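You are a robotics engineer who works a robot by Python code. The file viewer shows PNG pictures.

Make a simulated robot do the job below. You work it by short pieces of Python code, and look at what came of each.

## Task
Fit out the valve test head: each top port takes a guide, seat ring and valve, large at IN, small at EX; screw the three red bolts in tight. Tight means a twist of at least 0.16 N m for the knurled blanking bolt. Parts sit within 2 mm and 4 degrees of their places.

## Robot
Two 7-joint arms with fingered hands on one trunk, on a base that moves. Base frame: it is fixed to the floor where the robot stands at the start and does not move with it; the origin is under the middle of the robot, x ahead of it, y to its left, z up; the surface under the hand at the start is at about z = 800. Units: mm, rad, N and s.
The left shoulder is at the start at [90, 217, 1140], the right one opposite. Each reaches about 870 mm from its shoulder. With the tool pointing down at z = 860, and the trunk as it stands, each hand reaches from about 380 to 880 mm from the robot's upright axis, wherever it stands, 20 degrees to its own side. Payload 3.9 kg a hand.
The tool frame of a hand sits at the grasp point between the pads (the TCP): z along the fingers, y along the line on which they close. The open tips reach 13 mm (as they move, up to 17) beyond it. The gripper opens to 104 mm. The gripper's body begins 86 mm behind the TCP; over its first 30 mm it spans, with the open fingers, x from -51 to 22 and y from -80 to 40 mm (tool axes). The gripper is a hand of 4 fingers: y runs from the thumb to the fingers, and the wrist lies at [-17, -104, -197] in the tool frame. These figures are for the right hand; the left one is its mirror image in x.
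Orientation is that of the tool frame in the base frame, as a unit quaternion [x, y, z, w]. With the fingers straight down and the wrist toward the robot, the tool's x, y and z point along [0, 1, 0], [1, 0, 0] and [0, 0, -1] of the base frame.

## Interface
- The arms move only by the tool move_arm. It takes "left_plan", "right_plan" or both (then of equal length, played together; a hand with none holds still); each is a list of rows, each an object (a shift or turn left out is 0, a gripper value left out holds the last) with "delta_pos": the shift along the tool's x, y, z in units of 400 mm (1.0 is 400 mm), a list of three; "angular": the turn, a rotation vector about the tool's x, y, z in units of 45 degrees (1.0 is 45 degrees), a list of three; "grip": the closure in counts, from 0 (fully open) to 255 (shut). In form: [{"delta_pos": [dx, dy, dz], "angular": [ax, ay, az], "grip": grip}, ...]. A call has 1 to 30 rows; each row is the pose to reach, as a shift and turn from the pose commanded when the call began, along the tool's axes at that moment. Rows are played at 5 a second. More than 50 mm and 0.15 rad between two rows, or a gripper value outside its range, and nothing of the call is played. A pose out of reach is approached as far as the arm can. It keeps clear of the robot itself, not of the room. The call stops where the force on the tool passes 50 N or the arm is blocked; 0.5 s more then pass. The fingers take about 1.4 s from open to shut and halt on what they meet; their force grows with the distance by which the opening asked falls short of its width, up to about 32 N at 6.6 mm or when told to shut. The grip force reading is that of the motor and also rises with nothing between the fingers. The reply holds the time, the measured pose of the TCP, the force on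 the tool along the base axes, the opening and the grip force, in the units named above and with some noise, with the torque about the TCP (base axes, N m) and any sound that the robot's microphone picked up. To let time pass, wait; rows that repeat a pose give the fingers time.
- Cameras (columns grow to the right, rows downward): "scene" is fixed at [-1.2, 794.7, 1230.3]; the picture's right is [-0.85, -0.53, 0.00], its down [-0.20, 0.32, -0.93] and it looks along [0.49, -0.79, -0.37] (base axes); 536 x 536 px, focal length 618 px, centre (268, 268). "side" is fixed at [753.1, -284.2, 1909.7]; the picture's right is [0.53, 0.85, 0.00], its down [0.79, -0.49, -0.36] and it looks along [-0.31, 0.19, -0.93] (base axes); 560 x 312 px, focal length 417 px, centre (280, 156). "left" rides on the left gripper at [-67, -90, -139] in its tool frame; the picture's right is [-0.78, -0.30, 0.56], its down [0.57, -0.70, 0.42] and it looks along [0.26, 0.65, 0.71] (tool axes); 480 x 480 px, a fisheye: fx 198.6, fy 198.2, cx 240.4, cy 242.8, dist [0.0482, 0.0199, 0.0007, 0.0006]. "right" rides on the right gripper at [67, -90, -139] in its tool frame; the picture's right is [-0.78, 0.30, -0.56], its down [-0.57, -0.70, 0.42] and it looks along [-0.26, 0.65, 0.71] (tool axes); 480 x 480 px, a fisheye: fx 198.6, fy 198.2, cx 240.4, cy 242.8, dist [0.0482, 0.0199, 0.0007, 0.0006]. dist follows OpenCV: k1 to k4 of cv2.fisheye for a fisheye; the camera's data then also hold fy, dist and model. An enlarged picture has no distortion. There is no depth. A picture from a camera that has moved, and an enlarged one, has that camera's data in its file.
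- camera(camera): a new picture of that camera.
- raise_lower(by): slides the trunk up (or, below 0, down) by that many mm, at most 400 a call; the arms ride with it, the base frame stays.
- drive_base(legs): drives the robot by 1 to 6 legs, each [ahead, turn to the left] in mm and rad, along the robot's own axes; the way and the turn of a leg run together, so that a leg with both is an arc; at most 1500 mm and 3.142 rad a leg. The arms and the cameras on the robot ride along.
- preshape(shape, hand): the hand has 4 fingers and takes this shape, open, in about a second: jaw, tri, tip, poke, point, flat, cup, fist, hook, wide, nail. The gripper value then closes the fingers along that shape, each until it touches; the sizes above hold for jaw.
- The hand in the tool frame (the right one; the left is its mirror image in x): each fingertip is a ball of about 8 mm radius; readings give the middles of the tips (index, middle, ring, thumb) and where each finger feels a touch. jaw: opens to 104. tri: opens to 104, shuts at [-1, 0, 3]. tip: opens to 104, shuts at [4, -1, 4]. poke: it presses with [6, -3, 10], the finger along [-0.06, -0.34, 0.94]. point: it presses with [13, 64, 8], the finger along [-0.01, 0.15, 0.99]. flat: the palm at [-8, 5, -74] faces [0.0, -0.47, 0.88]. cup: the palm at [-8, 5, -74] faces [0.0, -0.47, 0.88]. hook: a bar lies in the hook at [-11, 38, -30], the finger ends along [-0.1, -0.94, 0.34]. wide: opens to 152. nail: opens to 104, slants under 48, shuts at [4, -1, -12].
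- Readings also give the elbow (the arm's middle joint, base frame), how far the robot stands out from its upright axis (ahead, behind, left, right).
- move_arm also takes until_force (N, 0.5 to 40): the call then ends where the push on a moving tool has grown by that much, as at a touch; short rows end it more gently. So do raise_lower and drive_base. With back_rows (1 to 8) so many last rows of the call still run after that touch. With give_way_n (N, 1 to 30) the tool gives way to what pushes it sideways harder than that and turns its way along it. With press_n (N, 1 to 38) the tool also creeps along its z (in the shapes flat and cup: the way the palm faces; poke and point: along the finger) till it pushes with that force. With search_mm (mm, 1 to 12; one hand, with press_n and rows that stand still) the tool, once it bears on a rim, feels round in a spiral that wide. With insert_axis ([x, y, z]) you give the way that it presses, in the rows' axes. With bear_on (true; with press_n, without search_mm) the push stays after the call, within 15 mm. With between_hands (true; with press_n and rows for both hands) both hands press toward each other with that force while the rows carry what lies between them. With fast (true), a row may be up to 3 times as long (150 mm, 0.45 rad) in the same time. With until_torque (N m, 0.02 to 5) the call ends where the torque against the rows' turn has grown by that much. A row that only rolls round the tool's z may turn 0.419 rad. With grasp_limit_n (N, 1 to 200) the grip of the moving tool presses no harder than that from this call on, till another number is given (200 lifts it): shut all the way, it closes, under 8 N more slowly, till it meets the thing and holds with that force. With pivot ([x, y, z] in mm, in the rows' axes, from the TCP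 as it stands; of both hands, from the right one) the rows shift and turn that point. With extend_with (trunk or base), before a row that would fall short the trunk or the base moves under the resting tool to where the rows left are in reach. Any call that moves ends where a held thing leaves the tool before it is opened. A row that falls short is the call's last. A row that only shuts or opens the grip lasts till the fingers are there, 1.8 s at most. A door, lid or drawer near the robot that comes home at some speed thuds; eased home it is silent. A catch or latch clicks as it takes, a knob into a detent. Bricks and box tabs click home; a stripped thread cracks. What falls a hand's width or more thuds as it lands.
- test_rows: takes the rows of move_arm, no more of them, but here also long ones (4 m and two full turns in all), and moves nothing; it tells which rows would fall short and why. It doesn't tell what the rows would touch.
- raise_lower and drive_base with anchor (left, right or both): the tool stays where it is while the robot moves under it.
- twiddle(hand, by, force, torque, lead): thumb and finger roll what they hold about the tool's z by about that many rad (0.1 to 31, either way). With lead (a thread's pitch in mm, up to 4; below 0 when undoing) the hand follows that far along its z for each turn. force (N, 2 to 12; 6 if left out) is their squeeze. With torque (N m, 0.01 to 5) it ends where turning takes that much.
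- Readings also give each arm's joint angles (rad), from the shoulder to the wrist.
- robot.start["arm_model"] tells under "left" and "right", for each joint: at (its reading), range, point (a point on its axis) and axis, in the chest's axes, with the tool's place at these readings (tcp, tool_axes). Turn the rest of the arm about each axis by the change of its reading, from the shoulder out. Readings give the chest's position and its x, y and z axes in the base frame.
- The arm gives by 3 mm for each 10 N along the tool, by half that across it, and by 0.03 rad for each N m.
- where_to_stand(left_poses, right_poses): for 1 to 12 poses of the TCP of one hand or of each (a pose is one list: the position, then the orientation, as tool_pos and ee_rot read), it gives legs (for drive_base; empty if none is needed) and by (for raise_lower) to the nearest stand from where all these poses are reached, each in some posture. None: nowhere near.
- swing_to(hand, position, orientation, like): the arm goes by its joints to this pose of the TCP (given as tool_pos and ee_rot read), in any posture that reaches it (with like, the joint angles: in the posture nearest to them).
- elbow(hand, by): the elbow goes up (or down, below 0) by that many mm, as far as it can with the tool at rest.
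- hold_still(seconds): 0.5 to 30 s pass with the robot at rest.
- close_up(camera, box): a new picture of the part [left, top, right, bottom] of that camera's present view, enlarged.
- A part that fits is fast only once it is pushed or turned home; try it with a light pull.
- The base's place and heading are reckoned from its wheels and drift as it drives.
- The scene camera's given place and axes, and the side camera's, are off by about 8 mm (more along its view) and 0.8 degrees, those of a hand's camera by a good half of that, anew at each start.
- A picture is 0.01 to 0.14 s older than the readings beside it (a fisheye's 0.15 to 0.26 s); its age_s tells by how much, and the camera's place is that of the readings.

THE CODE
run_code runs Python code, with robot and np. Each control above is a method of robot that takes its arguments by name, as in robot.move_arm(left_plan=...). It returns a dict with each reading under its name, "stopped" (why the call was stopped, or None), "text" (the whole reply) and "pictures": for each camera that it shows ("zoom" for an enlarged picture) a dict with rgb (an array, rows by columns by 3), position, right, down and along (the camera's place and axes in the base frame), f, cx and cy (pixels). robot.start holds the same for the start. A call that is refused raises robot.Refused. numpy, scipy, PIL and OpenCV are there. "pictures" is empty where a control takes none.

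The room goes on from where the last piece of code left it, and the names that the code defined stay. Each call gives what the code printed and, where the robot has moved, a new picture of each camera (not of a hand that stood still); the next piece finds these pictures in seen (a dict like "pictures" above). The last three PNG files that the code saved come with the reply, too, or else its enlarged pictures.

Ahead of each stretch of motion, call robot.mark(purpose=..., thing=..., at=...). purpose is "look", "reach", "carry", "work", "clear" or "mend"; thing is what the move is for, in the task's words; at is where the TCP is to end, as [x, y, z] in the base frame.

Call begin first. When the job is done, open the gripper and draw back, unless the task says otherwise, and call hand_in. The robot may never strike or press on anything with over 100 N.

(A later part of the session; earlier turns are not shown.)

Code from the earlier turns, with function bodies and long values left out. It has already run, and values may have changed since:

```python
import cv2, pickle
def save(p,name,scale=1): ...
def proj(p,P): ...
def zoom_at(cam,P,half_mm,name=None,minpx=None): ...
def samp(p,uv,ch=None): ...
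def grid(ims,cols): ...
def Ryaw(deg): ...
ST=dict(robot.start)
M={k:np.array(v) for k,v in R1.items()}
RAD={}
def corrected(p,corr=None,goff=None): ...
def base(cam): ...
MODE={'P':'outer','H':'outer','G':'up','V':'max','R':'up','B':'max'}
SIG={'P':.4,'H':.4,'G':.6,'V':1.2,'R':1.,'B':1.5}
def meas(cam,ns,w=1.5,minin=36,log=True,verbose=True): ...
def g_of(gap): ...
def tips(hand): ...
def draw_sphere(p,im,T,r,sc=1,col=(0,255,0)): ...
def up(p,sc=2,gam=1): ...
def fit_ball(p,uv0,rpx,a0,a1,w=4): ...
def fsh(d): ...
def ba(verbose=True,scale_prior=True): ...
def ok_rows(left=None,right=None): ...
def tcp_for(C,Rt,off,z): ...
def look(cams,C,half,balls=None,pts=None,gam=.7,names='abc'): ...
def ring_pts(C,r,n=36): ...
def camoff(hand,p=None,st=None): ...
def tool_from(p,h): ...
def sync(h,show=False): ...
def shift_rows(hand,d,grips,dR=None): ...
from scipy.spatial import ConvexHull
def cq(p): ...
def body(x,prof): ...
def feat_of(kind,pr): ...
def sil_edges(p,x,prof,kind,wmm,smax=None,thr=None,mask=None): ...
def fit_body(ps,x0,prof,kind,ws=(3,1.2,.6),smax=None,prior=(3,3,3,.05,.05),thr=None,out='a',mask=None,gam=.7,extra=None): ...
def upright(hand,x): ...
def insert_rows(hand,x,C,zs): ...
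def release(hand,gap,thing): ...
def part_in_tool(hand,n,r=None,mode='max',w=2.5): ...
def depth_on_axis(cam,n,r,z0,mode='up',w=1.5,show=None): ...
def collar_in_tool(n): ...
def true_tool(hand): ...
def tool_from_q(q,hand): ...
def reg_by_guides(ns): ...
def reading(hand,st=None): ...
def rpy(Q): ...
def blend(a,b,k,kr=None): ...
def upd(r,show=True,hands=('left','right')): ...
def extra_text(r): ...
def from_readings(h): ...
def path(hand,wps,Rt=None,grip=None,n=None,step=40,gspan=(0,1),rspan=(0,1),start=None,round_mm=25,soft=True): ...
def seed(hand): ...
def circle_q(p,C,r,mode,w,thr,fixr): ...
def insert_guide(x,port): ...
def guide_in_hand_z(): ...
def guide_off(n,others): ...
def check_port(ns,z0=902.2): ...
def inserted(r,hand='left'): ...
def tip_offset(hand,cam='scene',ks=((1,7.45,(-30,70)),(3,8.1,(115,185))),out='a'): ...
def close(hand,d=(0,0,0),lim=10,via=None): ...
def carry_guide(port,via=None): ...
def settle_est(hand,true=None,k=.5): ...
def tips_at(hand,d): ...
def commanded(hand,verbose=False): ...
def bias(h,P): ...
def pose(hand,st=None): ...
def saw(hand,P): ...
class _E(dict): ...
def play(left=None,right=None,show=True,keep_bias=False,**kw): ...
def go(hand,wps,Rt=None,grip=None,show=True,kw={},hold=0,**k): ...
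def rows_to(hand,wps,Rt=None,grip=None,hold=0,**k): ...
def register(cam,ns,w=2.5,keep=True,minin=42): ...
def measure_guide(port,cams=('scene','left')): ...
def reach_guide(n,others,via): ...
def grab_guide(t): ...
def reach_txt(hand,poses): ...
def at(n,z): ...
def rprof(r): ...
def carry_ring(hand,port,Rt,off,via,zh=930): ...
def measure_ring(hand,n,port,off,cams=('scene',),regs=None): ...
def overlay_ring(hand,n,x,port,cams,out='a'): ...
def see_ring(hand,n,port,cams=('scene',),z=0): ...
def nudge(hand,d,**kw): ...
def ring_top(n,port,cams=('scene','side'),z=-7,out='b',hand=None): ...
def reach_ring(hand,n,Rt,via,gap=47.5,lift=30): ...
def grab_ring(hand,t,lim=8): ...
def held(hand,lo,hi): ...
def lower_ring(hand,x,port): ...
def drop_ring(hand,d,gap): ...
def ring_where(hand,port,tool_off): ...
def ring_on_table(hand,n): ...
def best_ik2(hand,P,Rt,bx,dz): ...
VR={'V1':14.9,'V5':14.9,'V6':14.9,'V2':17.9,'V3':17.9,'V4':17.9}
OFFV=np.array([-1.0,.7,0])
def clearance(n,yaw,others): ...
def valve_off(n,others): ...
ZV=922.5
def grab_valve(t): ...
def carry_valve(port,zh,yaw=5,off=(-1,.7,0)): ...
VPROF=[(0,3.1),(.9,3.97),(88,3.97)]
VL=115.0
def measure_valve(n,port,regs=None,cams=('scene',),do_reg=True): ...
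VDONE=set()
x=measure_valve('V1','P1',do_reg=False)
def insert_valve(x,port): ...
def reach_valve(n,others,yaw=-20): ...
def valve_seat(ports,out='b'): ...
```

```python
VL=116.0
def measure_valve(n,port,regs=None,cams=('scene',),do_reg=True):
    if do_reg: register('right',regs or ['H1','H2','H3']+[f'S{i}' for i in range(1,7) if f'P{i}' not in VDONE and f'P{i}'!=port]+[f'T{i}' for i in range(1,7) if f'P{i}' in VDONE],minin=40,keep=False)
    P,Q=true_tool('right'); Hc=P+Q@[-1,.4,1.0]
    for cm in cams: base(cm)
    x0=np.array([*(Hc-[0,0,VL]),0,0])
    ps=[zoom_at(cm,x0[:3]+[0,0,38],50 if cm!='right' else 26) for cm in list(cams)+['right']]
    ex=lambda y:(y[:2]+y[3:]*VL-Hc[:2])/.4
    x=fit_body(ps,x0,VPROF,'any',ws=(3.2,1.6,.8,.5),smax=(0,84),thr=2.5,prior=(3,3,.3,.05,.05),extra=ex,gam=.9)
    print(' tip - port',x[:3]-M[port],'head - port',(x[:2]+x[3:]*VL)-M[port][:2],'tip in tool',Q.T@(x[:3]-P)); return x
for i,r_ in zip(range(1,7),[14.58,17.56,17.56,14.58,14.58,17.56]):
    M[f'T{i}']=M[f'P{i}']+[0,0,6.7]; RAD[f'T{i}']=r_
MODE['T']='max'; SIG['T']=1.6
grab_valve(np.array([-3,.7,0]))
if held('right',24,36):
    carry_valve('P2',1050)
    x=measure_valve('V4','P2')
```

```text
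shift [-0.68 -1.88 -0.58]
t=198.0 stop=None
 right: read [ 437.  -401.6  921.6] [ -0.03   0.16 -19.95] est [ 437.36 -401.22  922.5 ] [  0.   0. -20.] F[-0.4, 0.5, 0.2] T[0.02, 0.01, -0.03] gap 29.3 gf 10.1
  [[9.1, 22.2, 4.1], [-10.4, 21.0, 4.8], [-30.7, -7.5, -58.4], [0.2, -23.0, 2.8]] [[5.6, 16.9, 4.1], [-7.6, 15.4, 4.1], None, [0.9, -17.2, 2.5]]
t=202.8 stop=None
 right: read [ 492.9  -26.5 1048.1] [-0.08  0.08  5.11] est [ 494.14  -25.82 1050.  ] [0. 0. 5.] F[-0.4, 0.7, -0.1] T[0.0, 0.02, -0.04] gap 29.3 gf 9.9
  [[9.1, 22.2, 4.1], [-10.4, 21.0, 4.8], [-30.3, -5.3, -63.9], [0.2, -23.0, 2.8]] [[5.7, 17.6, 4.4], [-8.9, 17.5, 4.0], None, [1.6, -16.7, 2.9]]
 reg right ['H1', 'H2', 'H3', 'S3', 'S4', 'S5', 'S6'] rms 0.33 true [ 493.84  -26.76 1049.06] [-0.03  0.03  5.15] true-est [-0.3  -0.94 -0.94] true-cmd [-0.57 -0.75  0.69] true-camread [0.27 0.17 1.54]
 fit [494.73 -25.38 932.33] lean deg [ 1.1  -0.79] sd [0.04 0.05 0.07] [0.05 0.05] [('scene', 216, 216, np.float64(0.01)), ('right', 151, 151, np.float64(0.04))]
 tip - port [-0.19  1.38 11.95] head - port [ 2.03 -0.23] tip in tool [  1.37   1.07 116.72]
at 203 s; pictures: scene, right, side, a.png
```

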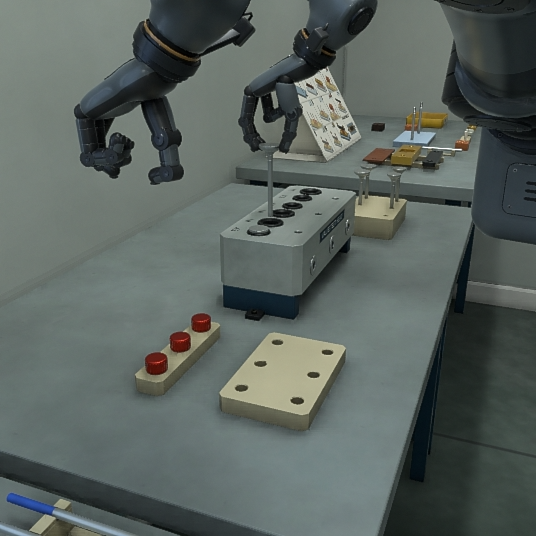

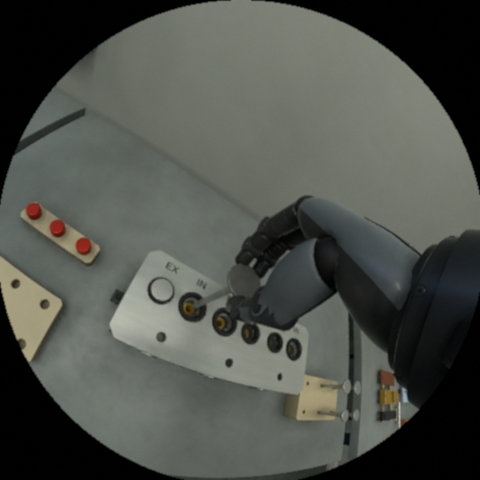

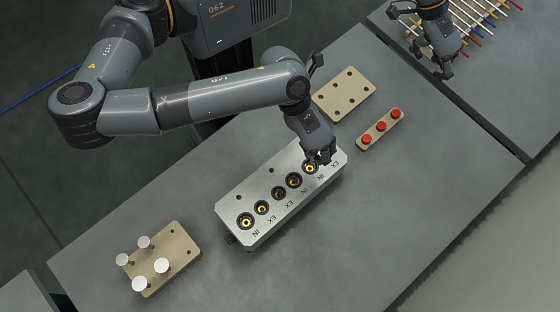

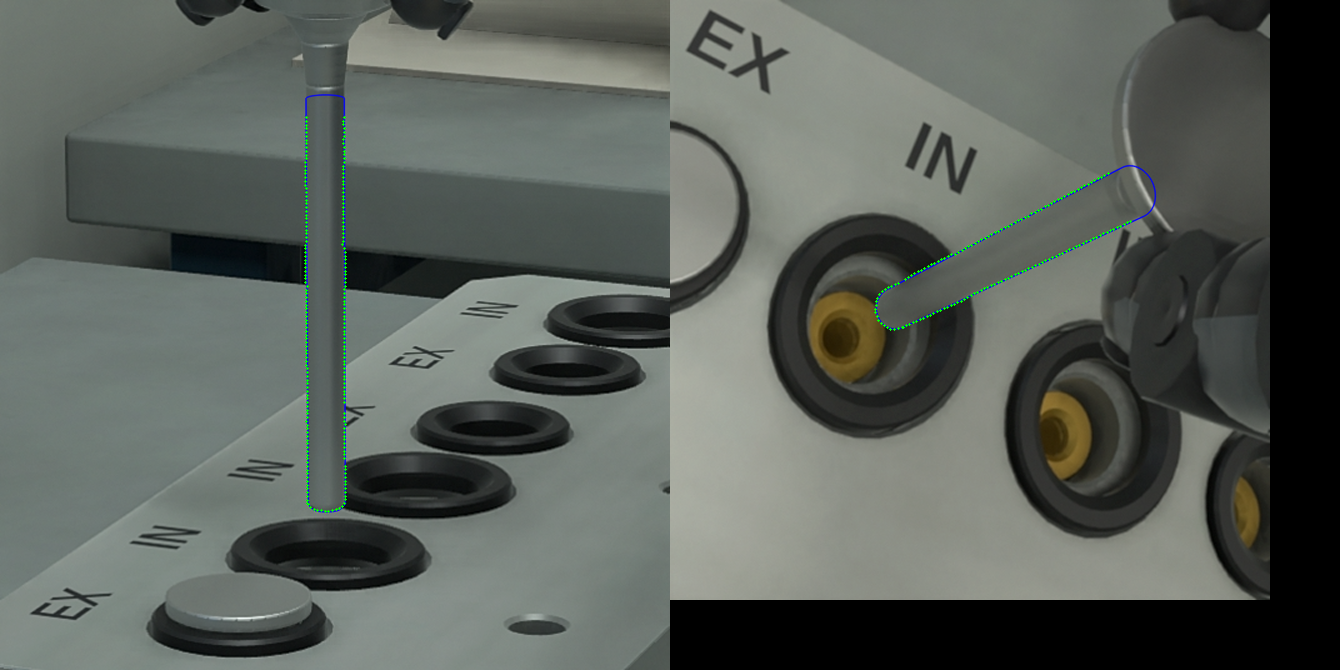

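```python
x[3:]*=.65
r=insert_valve(x,'P2')
if inserted(r,'right'):
    release('right',48,'valve'); VDONE.add('P2')
    t=reach_valve('V2',['V5','V6','H3','S6'])
    valve_seat([('P2','V4')])
    look(['scene'],M['V2'],35,tips('right')[[0,1,3]],None,names='c')
else: look(['scene'],M['P2']+[0,0,30],70,None,None,names='c')
```

```text
t=207.8 stop=None
 right: read [493.8 -26.8 935.2] [-0.36 -0.8   4.95] est [492.57 -27.09 936.  ] [-0.58 -0.67  5.  ] F[-0.6, -0.2, 0.9] T[-0.02, 0.01, 0.0] gap 27.1 gf 10.0
  [[6.1, 17.4, 4.1], [-8.5, 16.8, 4.8], None, [-0.3, -17.2, 2.2]]
t=212.5 stop=None
 right: read [ 518.  -446.9  919. ] [  0.07   0.09 -19.95] est [ 517.06 -448.81  922.5 ] [  0.   0. -20.] F[-0.4, -0.3, -0.4] T[0.0, -0.01, -0.01] gap 47.2 gf 0.1
 reg right ['V5', 'V6'] rms 0.38 true [ 517.81 -448.04  922.14] [  0.06  -0.01 -19.89] true-est [ 0.76  0.77 -0.36] true-cmd [1.32 0.94 0.28] true-camread [2.13 0.41 0.29]
 seen-map [ 1.04 -0.52  0.  ] 42 in tool [-2.12  1.41  1.06]
P2 valve top (np.float64(7.268256033314174), np.float64(0.2607611461129), np.float64(17.558199517836943), np.int64(72))
at 213 s; pictures: scene, right, side, a.png, b.png, c.png
```

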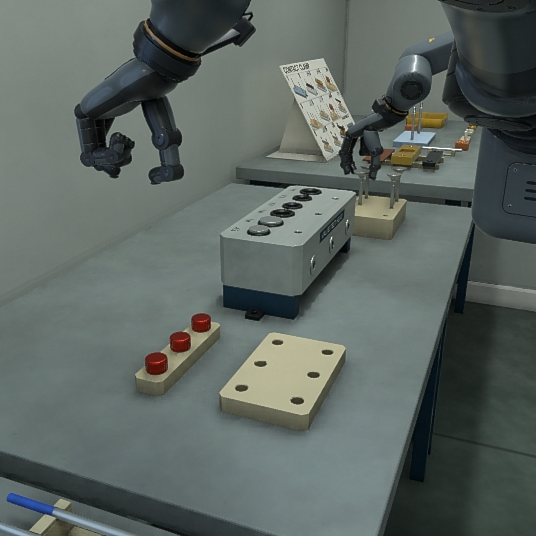

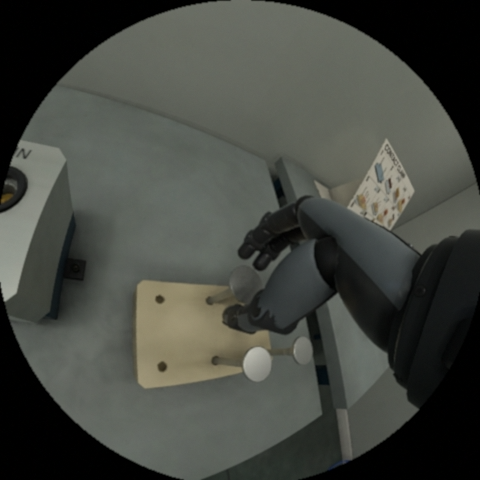

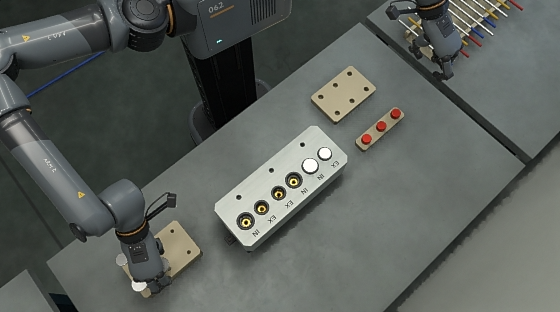

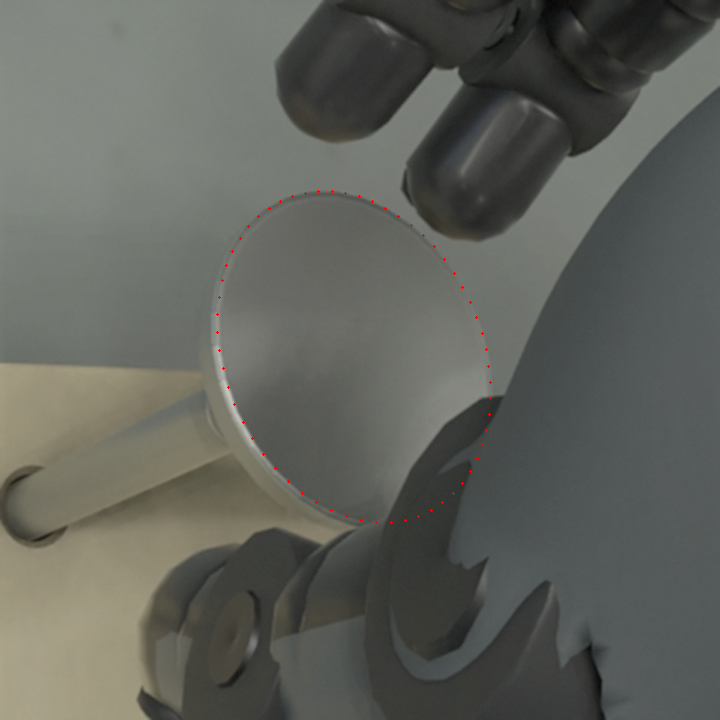

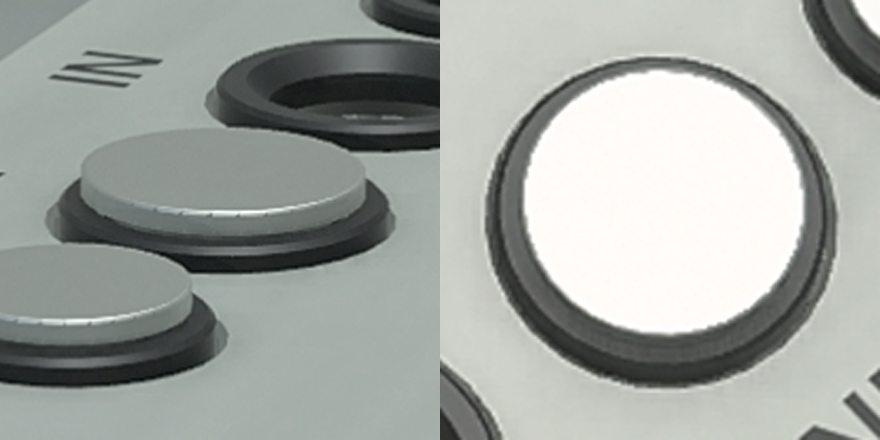

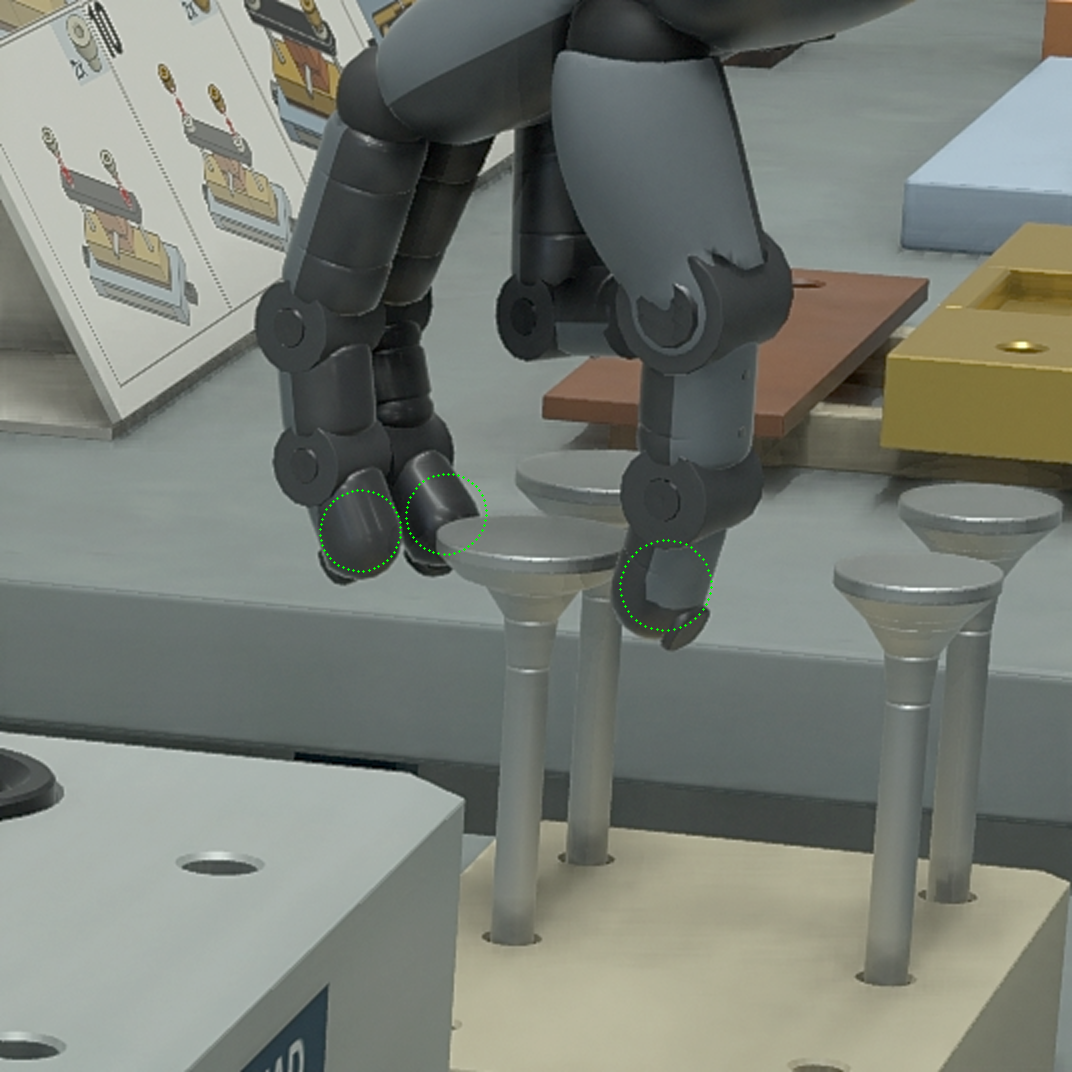

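```python
P,Q=pose('right'); saw('right',P+[.3,0,-1.1])
grab_valve(np.array([-1.6,.6,0]))
if held('right',24,36):
    carry_valve('P3',1050)
    x=measure_valve('V2','P3')
```

```text
shift [-0.3  -0.53  1.46]
t=214.0 stop=None
 right: read [ 516.9 -447.8  922.7] [  0.07   0.09 -19.95] est [ 517.81 -448.57  922.5 ] [  0.   0. -20.] F[0.4, -0.7, 0.1] T[0.03, 0.02, 0.02] gap 30.6 gf 5.3
  [[9.0, 22.4, 4.1], [-11.4, 23.4, 4.0], [-30.0, -7.4, -54.4], [-0.3, -24.7, 2.8]] [[4.8, 16.3, 3.7], [-9.2, 17.1, 3.7], None, [-0.9, -17.9, 3.2]]
t=218.3 stop=None
 right: read [ 501.7  -79.2 1050.1] [ 0.32 -0.18  4.94] est [ 503.43  -80.11 1050.  ] [0. 0. 5.] F[-0.3, 0.5, -0.6] T[0.03, -0.02, 0.0] gap 27.6 gf 9.9
  [[8.7, 20.7, 3.9], [-11.0, 22.1, 4.8], [-30.0, -4.8, -64.4], [-0.5, -23.3, 3.3]] [[6.0, 16.5, 3.9], [-9.2, 17.0, 4.2], None, [-1.7, -17.4, 2.5]]
 reg right ['H1', 'H2', 'H3', 'S4', 'S5', 'S6', 'T1'] rms 0.35 true [ 504.07  -79.43 1050.73] [ 0.06 -0.08  5.09] true-est [0.65 0.68 0.73] true-cmd [0.13 0.06 1.52] true-camread [0.6  1.32 0.36]
 fit [503.79 -80.72 933.16] lean deg [ 0.71 -0.27] sd [0.04 0.05 0.08] [0.05 0.06] [('scene', 203, 203, np.float64(-0.01)), ('right', 141, 141, np.float64(-0.03))]
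 tip - port [-0.43  0.33 12.78] head - port [ 1.01 -0.22] tip in tool [ -1.39  -0.56 117.57]
at 218 s; pictures: scene, right, side, a.png
```

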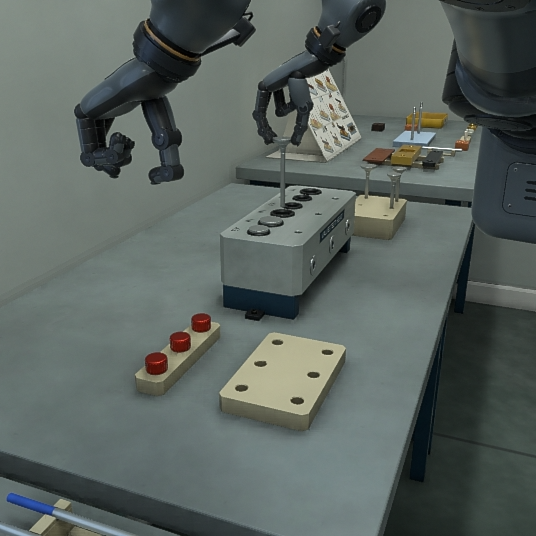

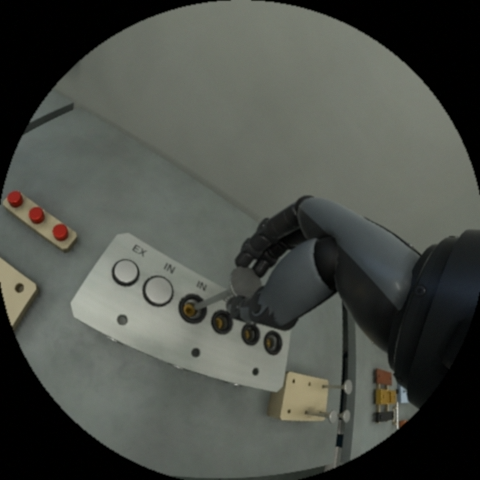

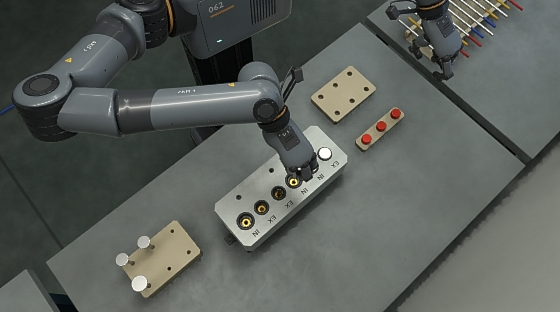

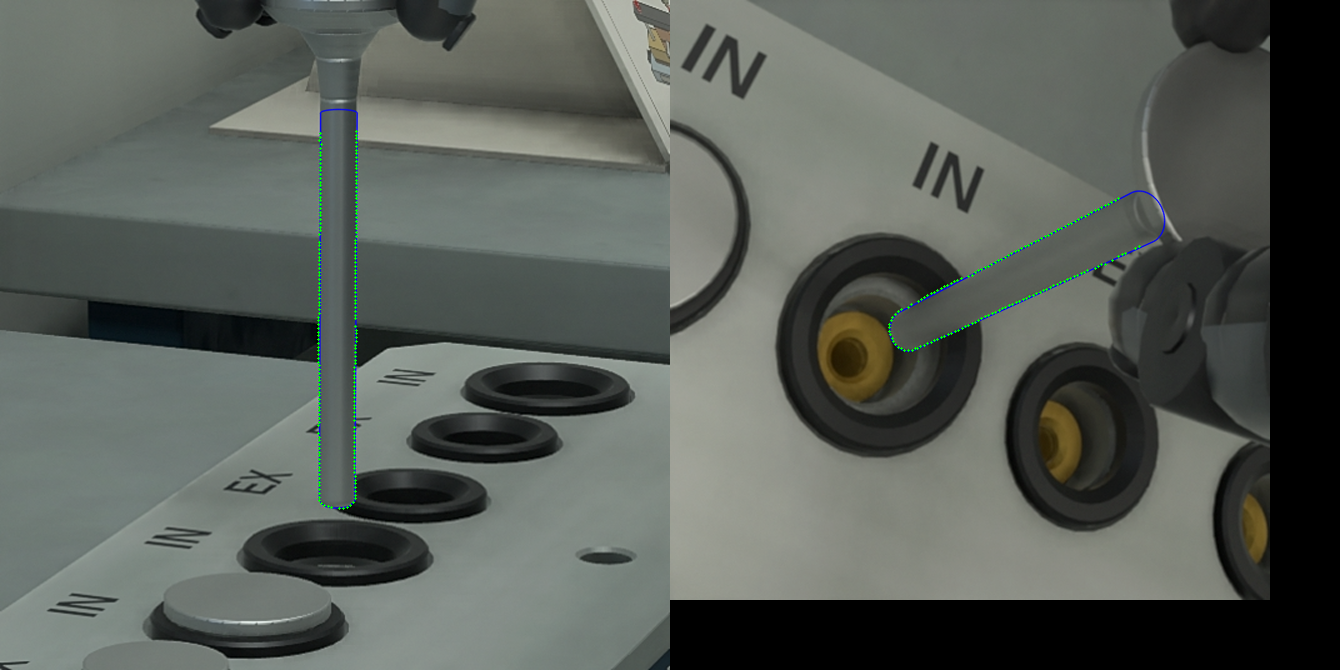

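```python
x[3:]*=.75
r=insert_valve(x,'P3')
if inserted(r,'right'):
    release('right',48,'valve'); VDONE.add('P3')
    t=reach_valve('V5',['V3','V6','H3','S6'])
    valve_seat([('P3','V2')])
    print(tip_offset('right',ks=((0,7.45,(20,170)),(3,8.1,(100,190))),out='c'))
else: look(['scene'],M['P3']+[0,0,30],70,None,None,names='c')
```

```text
t=223.3 stop=None
 right: read [503.4 -79.2 933.1] [-0.17 -0.15  5.11] est [503.41 -79.34 936.  ] [-0.25 -0.51  5.  ] F[-0.7, 0.8, -0.4] T[0.02, 0.02, 0.0] gap 27.7 gf 10.2
  [[5.4, 15.7, 4.5], [-9.9, 16.7, 4.1], None, [-0.5, -17.9, 3.2]]
t=228.1 stop=None
 right: read [ 447.3 -463.   920.9] [  0.03  -0.16 -19.95] est [ 448.14 -460.59  922.5 ] [  0.   0. -20.] F[-0.6, 0.0, 0.3] T[-0.03, 0.0, -0.02] gap 41.9 gf 0.0
 reg right ['V5'] rms 0.13 true [ 446.84 -462.27  923.04] [ -0.09   0.01 -20.07] true-est [-1.3  -1.68  0.54] true-cmd [-0.32 -0.76  0.79] true-camread [ 1.06 -0.52  1.15]
 seen-map [0.02 0.05 0.  ] 48 in tool [1.08 1.35 1.88]
P3 valve top (np.float64(5.138022616702642), np.float64(0.029517082249836547), np.float64(17.53801252229707), np.int64(72))
  tip 0 right,down [ 0.25 -0.65] 0.34
  tip 3 right,down [0.1  0.25] 0.35
[ 0.17 -0.2 ]
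at 228 s; pictures: scene, right, side, a.png, b.png, c.png
```

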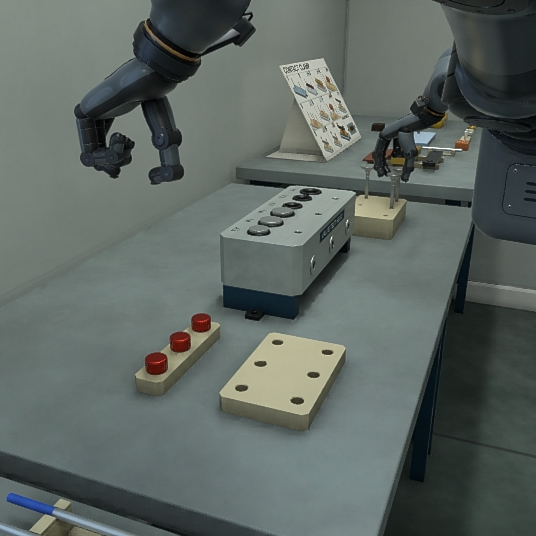

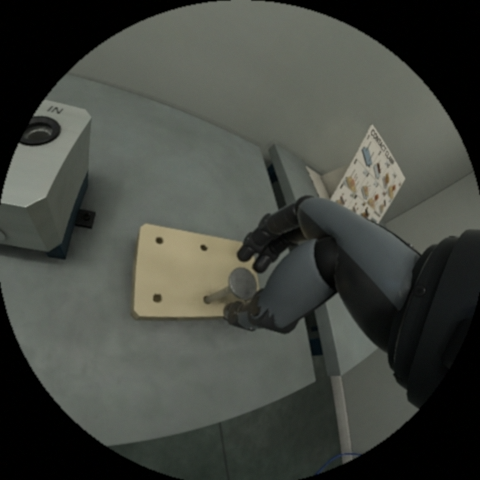

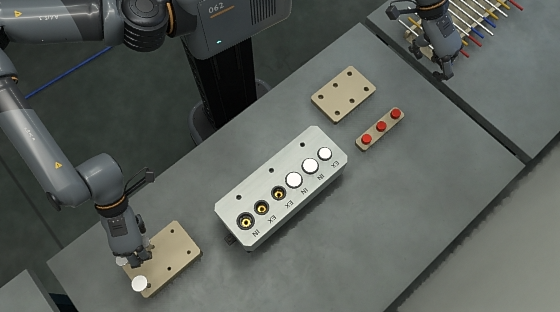

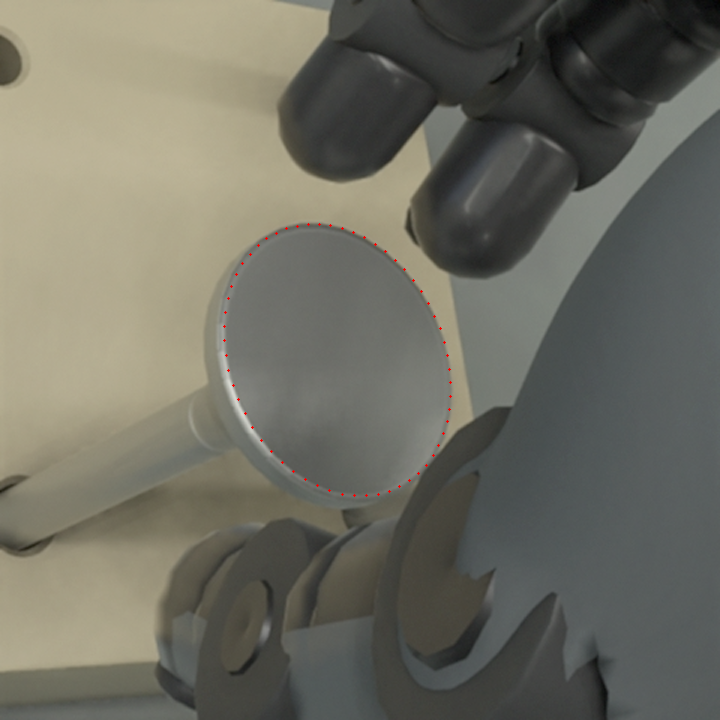

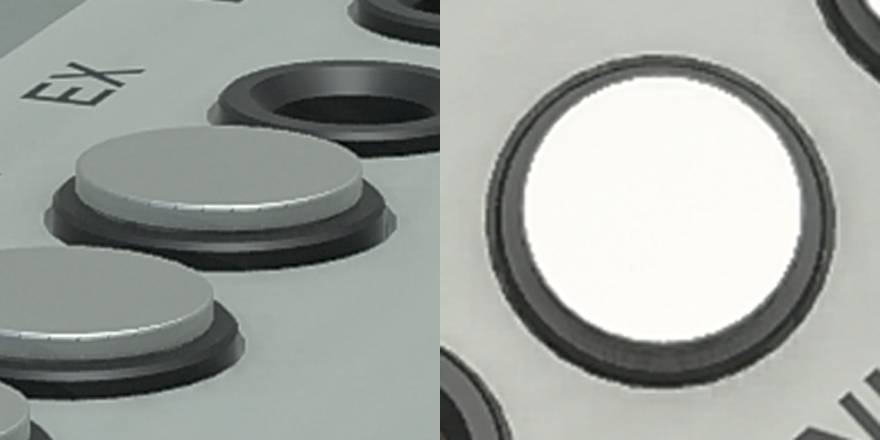

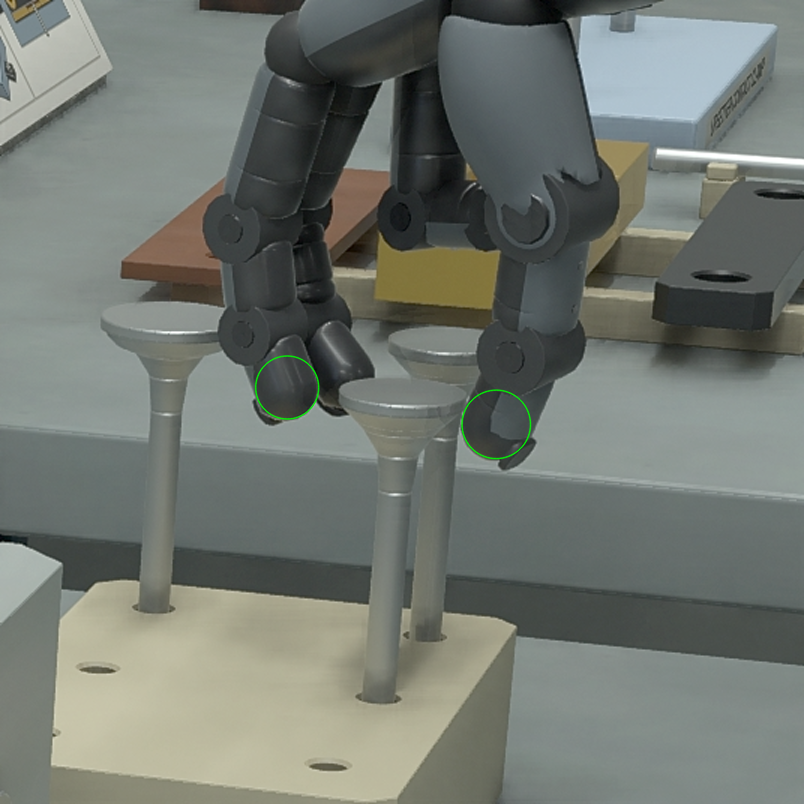

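```python
grab_valve(np.array([-.2,1.0,0]))
if held('right',17,30):
    carry_valve('P4',1050)
    x=measure_valve('V5','P4')
```

```text
shift [ 0.56  0.65 -0.  ]
t=230.1 stop=None
 right: read [ 447.2 -461.5  922.4] [  0.03  -0.16 -19.95] est [ 448.7  -459.94  922.5 ] [  0.   0. -20.] F[-0.3, 0.0, 1.3] T[0.0, -0.01, 0.0] gap 25.2 gf 6.7
  [[8.6, 22.0, 4.0], [-10.9, 18.7, 4.2], [-30.2, -7.5, -59.2], [0.2, -19.4, 1.8]] [[5.7, 16.5, 2.2], [-7.0, 13.8, 4.0], None, [1.3, -12.4, 3.3]]
t=234.4 stop=None
 right: read [ 510.2 -128.8 1048.3] [ 0.07 -0.25  5.11] est [ 511.9  -129.53 1050.  ] [0. 0. 5.] F[-0.9, -0.2, -1.7] T[-0.03, 0.0, 0.0] gap 23.3 gf 10.2
  [[9.2, 19.6, 3.9], [-10.5, 17.8, 3.6], [-29.7, -3.4, -63.9], [0.2, -18.4, 2.8]] [[6.4, 14.8, 3.3], [-7.8, 13.5, 4.5], None, [1.7, -12.8, 3.3]]
 reg right ['H1', 'H2', 'H3', 'S5', 'S6', 'T3'] rms 0.42 true [ 512.75 -129.13 1049.43] [ 0.02 -0.04  5.23] true-est [ 0.85  0.4  -0.57] true-cmd [0.91 0.39 0.85] true-camread [2.46 0.68 0.59]
 fit [ 509.38 -130.69  932.6 ] lean deg [2.   1.87] sd [0.06 0.06 0.09] [0.06 0.06] [('scene', 191, 193, np.float64(-0.02)), ('right', 129, 134, np.float64(-0.09))]
 tip - port [-3.3  -0.22 12.21] head - port [0.75 3.57] tip in tool [ -1.28  -3.56 116.83]
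at 234 s; pictures: scene, right, side, a.png
```

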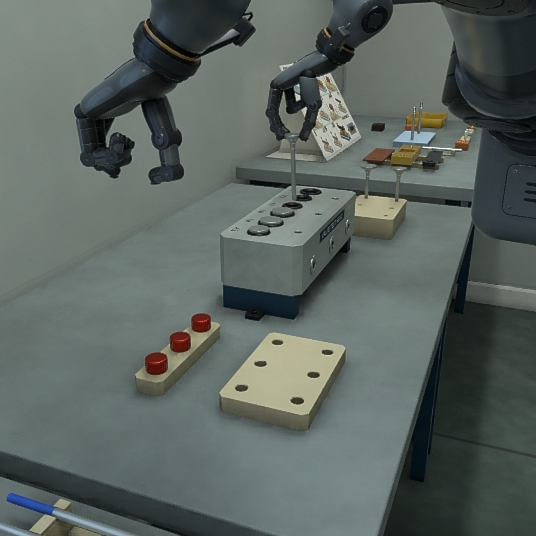

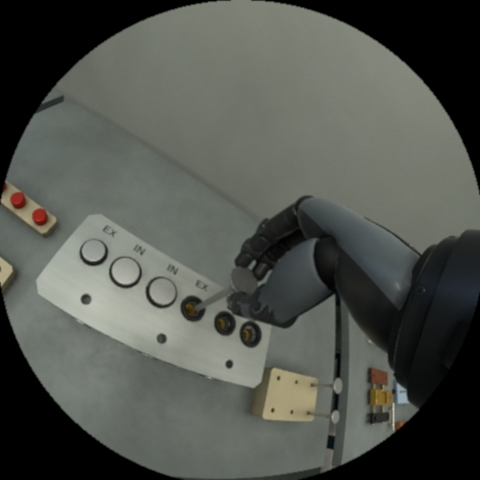

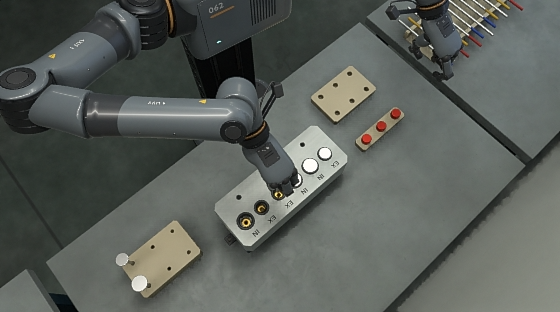

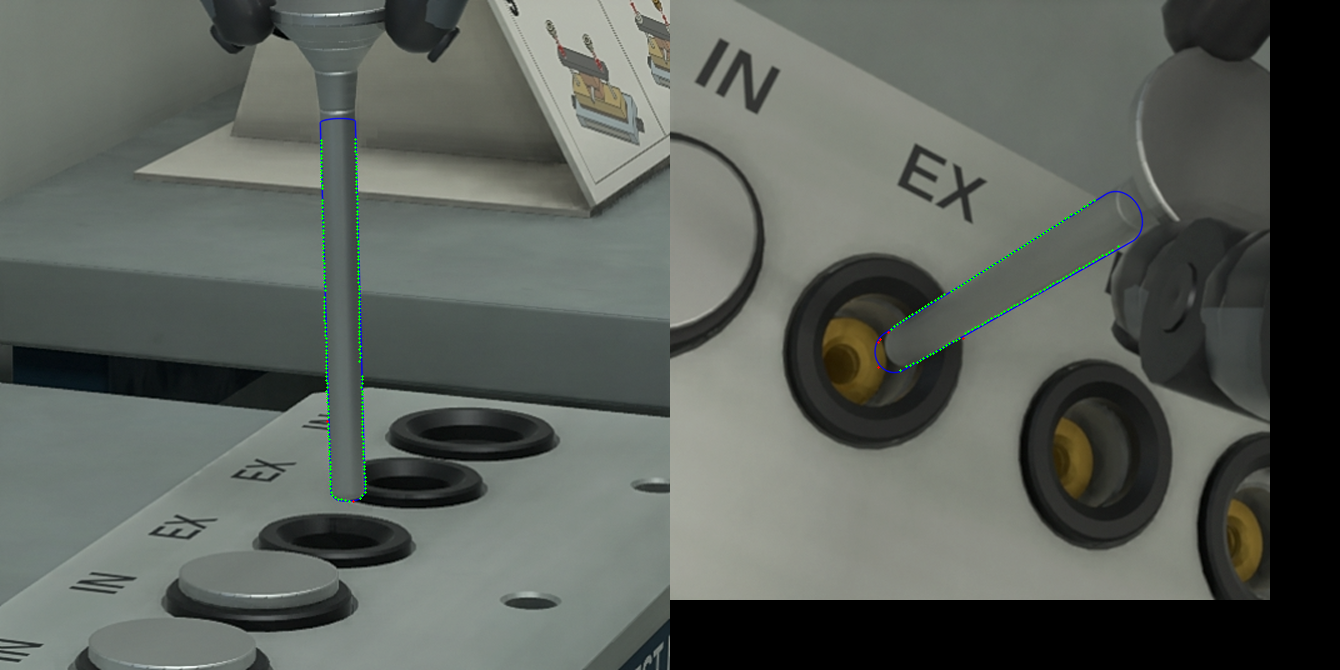

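```python
def valve_split(port,head=(-.3,.9,1.0),x_init=None):
    P,Q=true_tool('right'); Hc=P+Q@np.array(head); x0=np.array([*(Hc-[0,0,VL]),0,0])
    ph=zoom_at('right',x0[:3]+[0,0,25],22); psn=zoom_at('scene',x0[:3]+[0,0,38],50)
    # coarse search for the tip in the hand picture, with the head fixed
    q=cq(ph); L=np.log(ph['rgb'].astype(float)+10); best=(-1,None)
    for dx in np.arange(-6,6.01,.4):
        for dy in np.arange(-6,6.01,.4):
            y=x0.copy(); y[:2]+=[dx,dy]; y[3:]=-np.array([dx,dy])/VL
            U=proj(q,body(y,[(0,3.1),(.9,3.97),(14,3.97)])[::2]); V=U[ConvexHull(U).vertices]; c=U.mean(0); tip=proj(q,y[:3])[0]
            V=V[np.linalg.norm(V-tip,axis=1)<4.6*ph['f']/((y[:3]-q['position'])@q['along'])*1.25]
            n=V-proj(q,y[:3]+[0,0,1.5])[0]; n/=np.linalg.norm(n,axis=1)[:,None]
            a=np.log(samp(ph,V+1.3*n,'rgb')+10); b=np.log(samp(ph,V-1.3*n,'rgb')+10)
            s=np.nanmean(np.clip(np.linalg.norm(a-b,axis=1),0,.5))
            if s>best[0]: best=(s,y)
    ex=lambda y:(y[:2]+y[3:]*VL-Hc[:2])/.15
    xh=fit_body([ph],best[1],VPROF,'any',ws=(.9,.5),smax=(0,60),thr=2.5,prior=(3,3,.03,.05,.05),extra=ex,gam=.9,out='a')
    xs=fit_body([psn],xh,VPROF,'any',ws=(2.0,.9,.5),smax=(0,84),thr=2.5,prior=(.5,.5,1,.005,.005),gam=.9,out='b')
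    print(' hand: tip - port',xh[:3]-M[port],'head - port',(xh[:2]+xh[3:]*VL)-M[port][:2])
    print(' scene: tip - port',xs[:3]-M[port],'head - port',(xs[:2]+xs[3:]*VL)-M[port][:2])
    return xh,xs
xh,xs=valve_split('P4')
```

```text
fit [ 511.6  -131.61  932.43] lean deg [1.08 1.22] sd [0.06 0.05 0.03] [0.08 0.08] [('right', 44, 57, np.float64(0.12))]
 fit [ 510.38 -132.35  932.12] lean deg [2.02 1.72] sd [0.24 0.43 0.16] [0.14 0.25] [('scene', 194, 195, np.float64(-0.03))]
 hand: tip - port [-1.09 -1.14 12.04] head - port [1.1  1.32]
 scene: tip - port [-2.31 -1.88 11.74] head - port [1.78 1.6 ]
at 234 s; pictures: a.png, b.png
```

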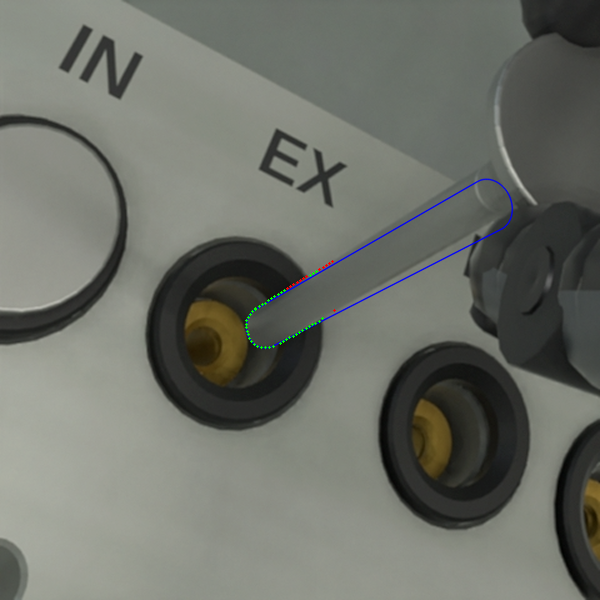

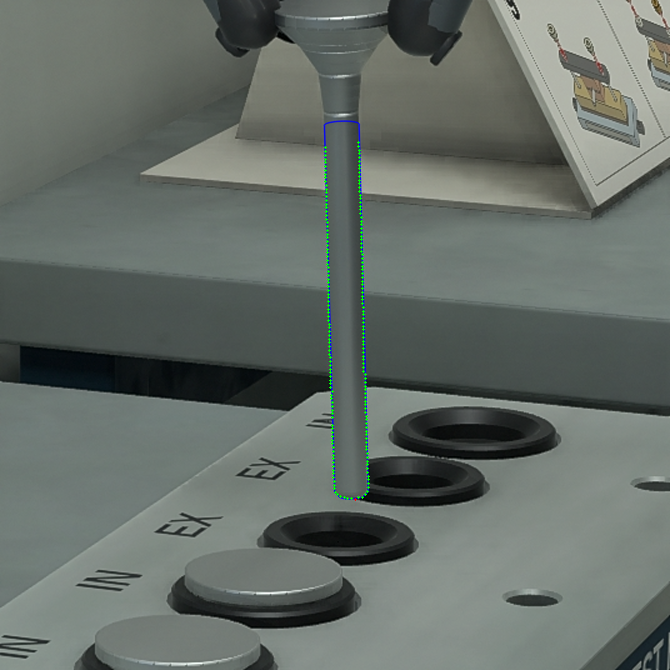

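```python
import inspect
x=np.array([*(M['P4'][:2]+[-1.9,-1.6]),932.2,np.radians(1.8),np.radians(1.6)])
robot.mark(purpose='carry',thing='valve',at=[float(M['P4'][0]),float(M['P4'][1]),934.])
r=insert_valve(x,'P4')
print(inserted(r,'right'))
```

```text
t=239.4 stop=None
 right: read [ 510.4 -130.   935.7] [ 1.54 -1.85  5.  ] est [ 510.97 -130.81  936.  ] [ 1.44 -1.93  4.98] F[-0.9, -0.8, -0.6] T[0.01, 0.0, 0.02] gap 21.5 gf 9.1
  [[6.4, 15.2, 3.7], [-8.3, 12.2, 5.1], None, [0.8, -14.3, 2.5]]
True
at 239 s; pictures: scene, right, side
```

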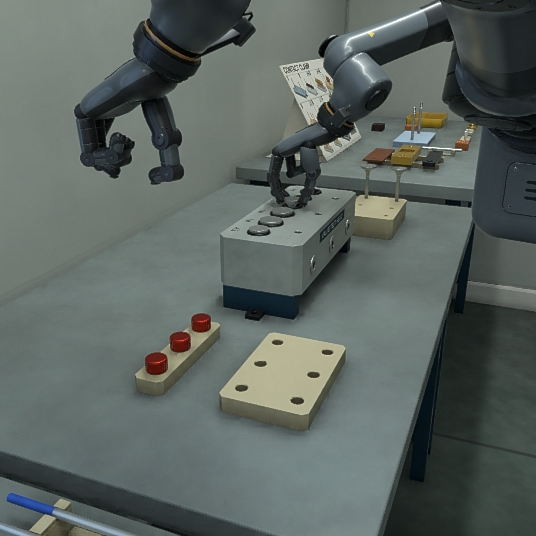

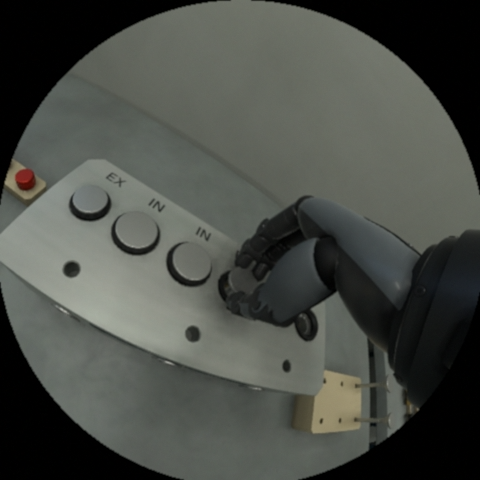

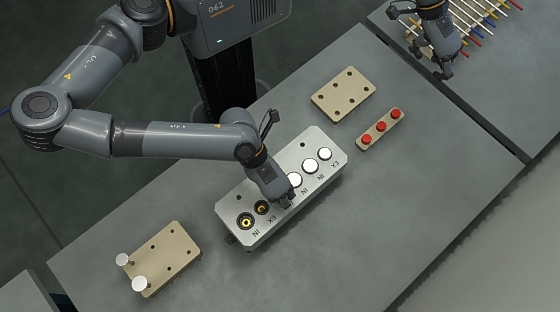

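```python
release('right',42,'valve'); VDONE.add('P4')
t=reach_valve('V6',['V3'],yaw=-25)
print(t)
```

```text
t=244.2 stop=None
 right: read [ 456.9 -519.8  921.7] [  0.06   0.1  -24.75] est [ 458.31 -519.81  922.51] [  0.   0. -25.] F[-0.5, 0.5, 0.3] T[-0.02, 0.04, -0.03] gap 39.5 gf 0.1
 reg right ['V6', 'V3'] rms 0.37 true [ 456.35 -519.62  923.48] [ -0.03   0.02 -25.03] true-est [-1.96  0.19  0.97] true-cmd [-0.81  1.    1.  ] true-camread [ 1.11  1.3  -0.33]
 seen-map [0.16 0.01 0.  ] 41 in tool [-0.26  2.7   2.32]
[-0.26  2.7   2.32]
at 244 s; pictures: scene, right, side, a.png
```

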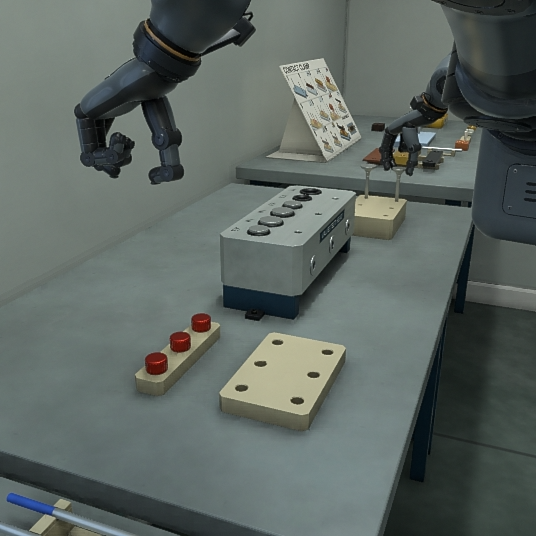

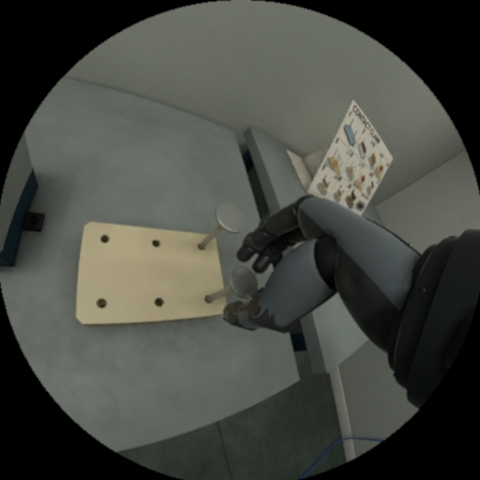

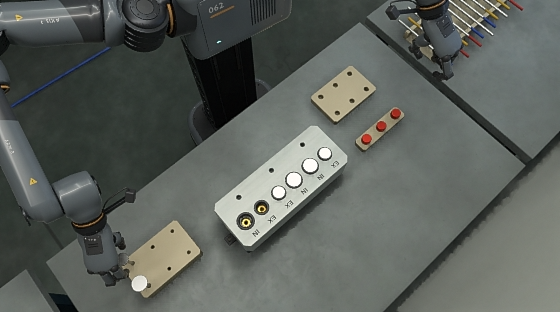

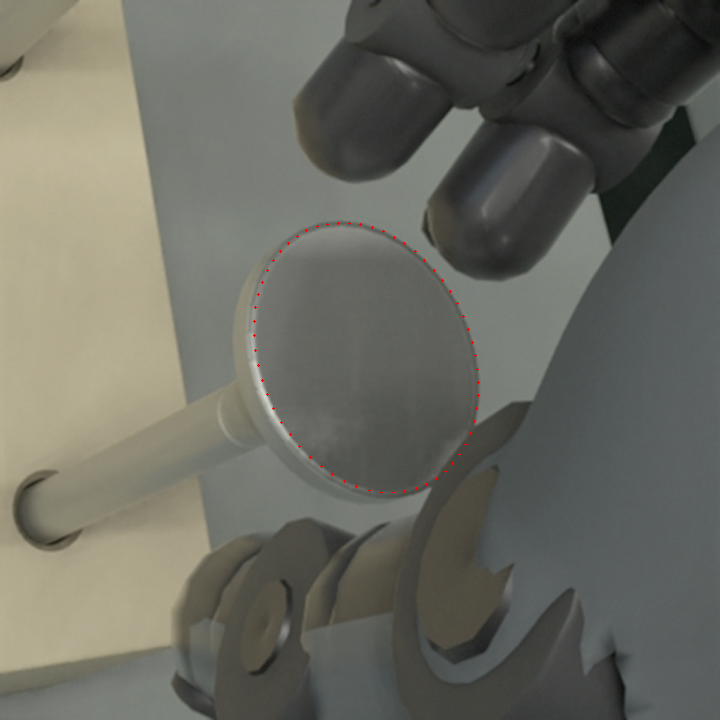

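```python
o=tip_offset('right',ks=((0,7.45,(20,170)),(3,8.1,(100,190))))
print(o)
```

```text
  tip 0 right,down [-1.1  -0.35] 0.34
  tip 3 right,down [-2.15 -0.65] 0.35
[-1.63 -0.5 ]
at 244 s; pictures: a.png
```

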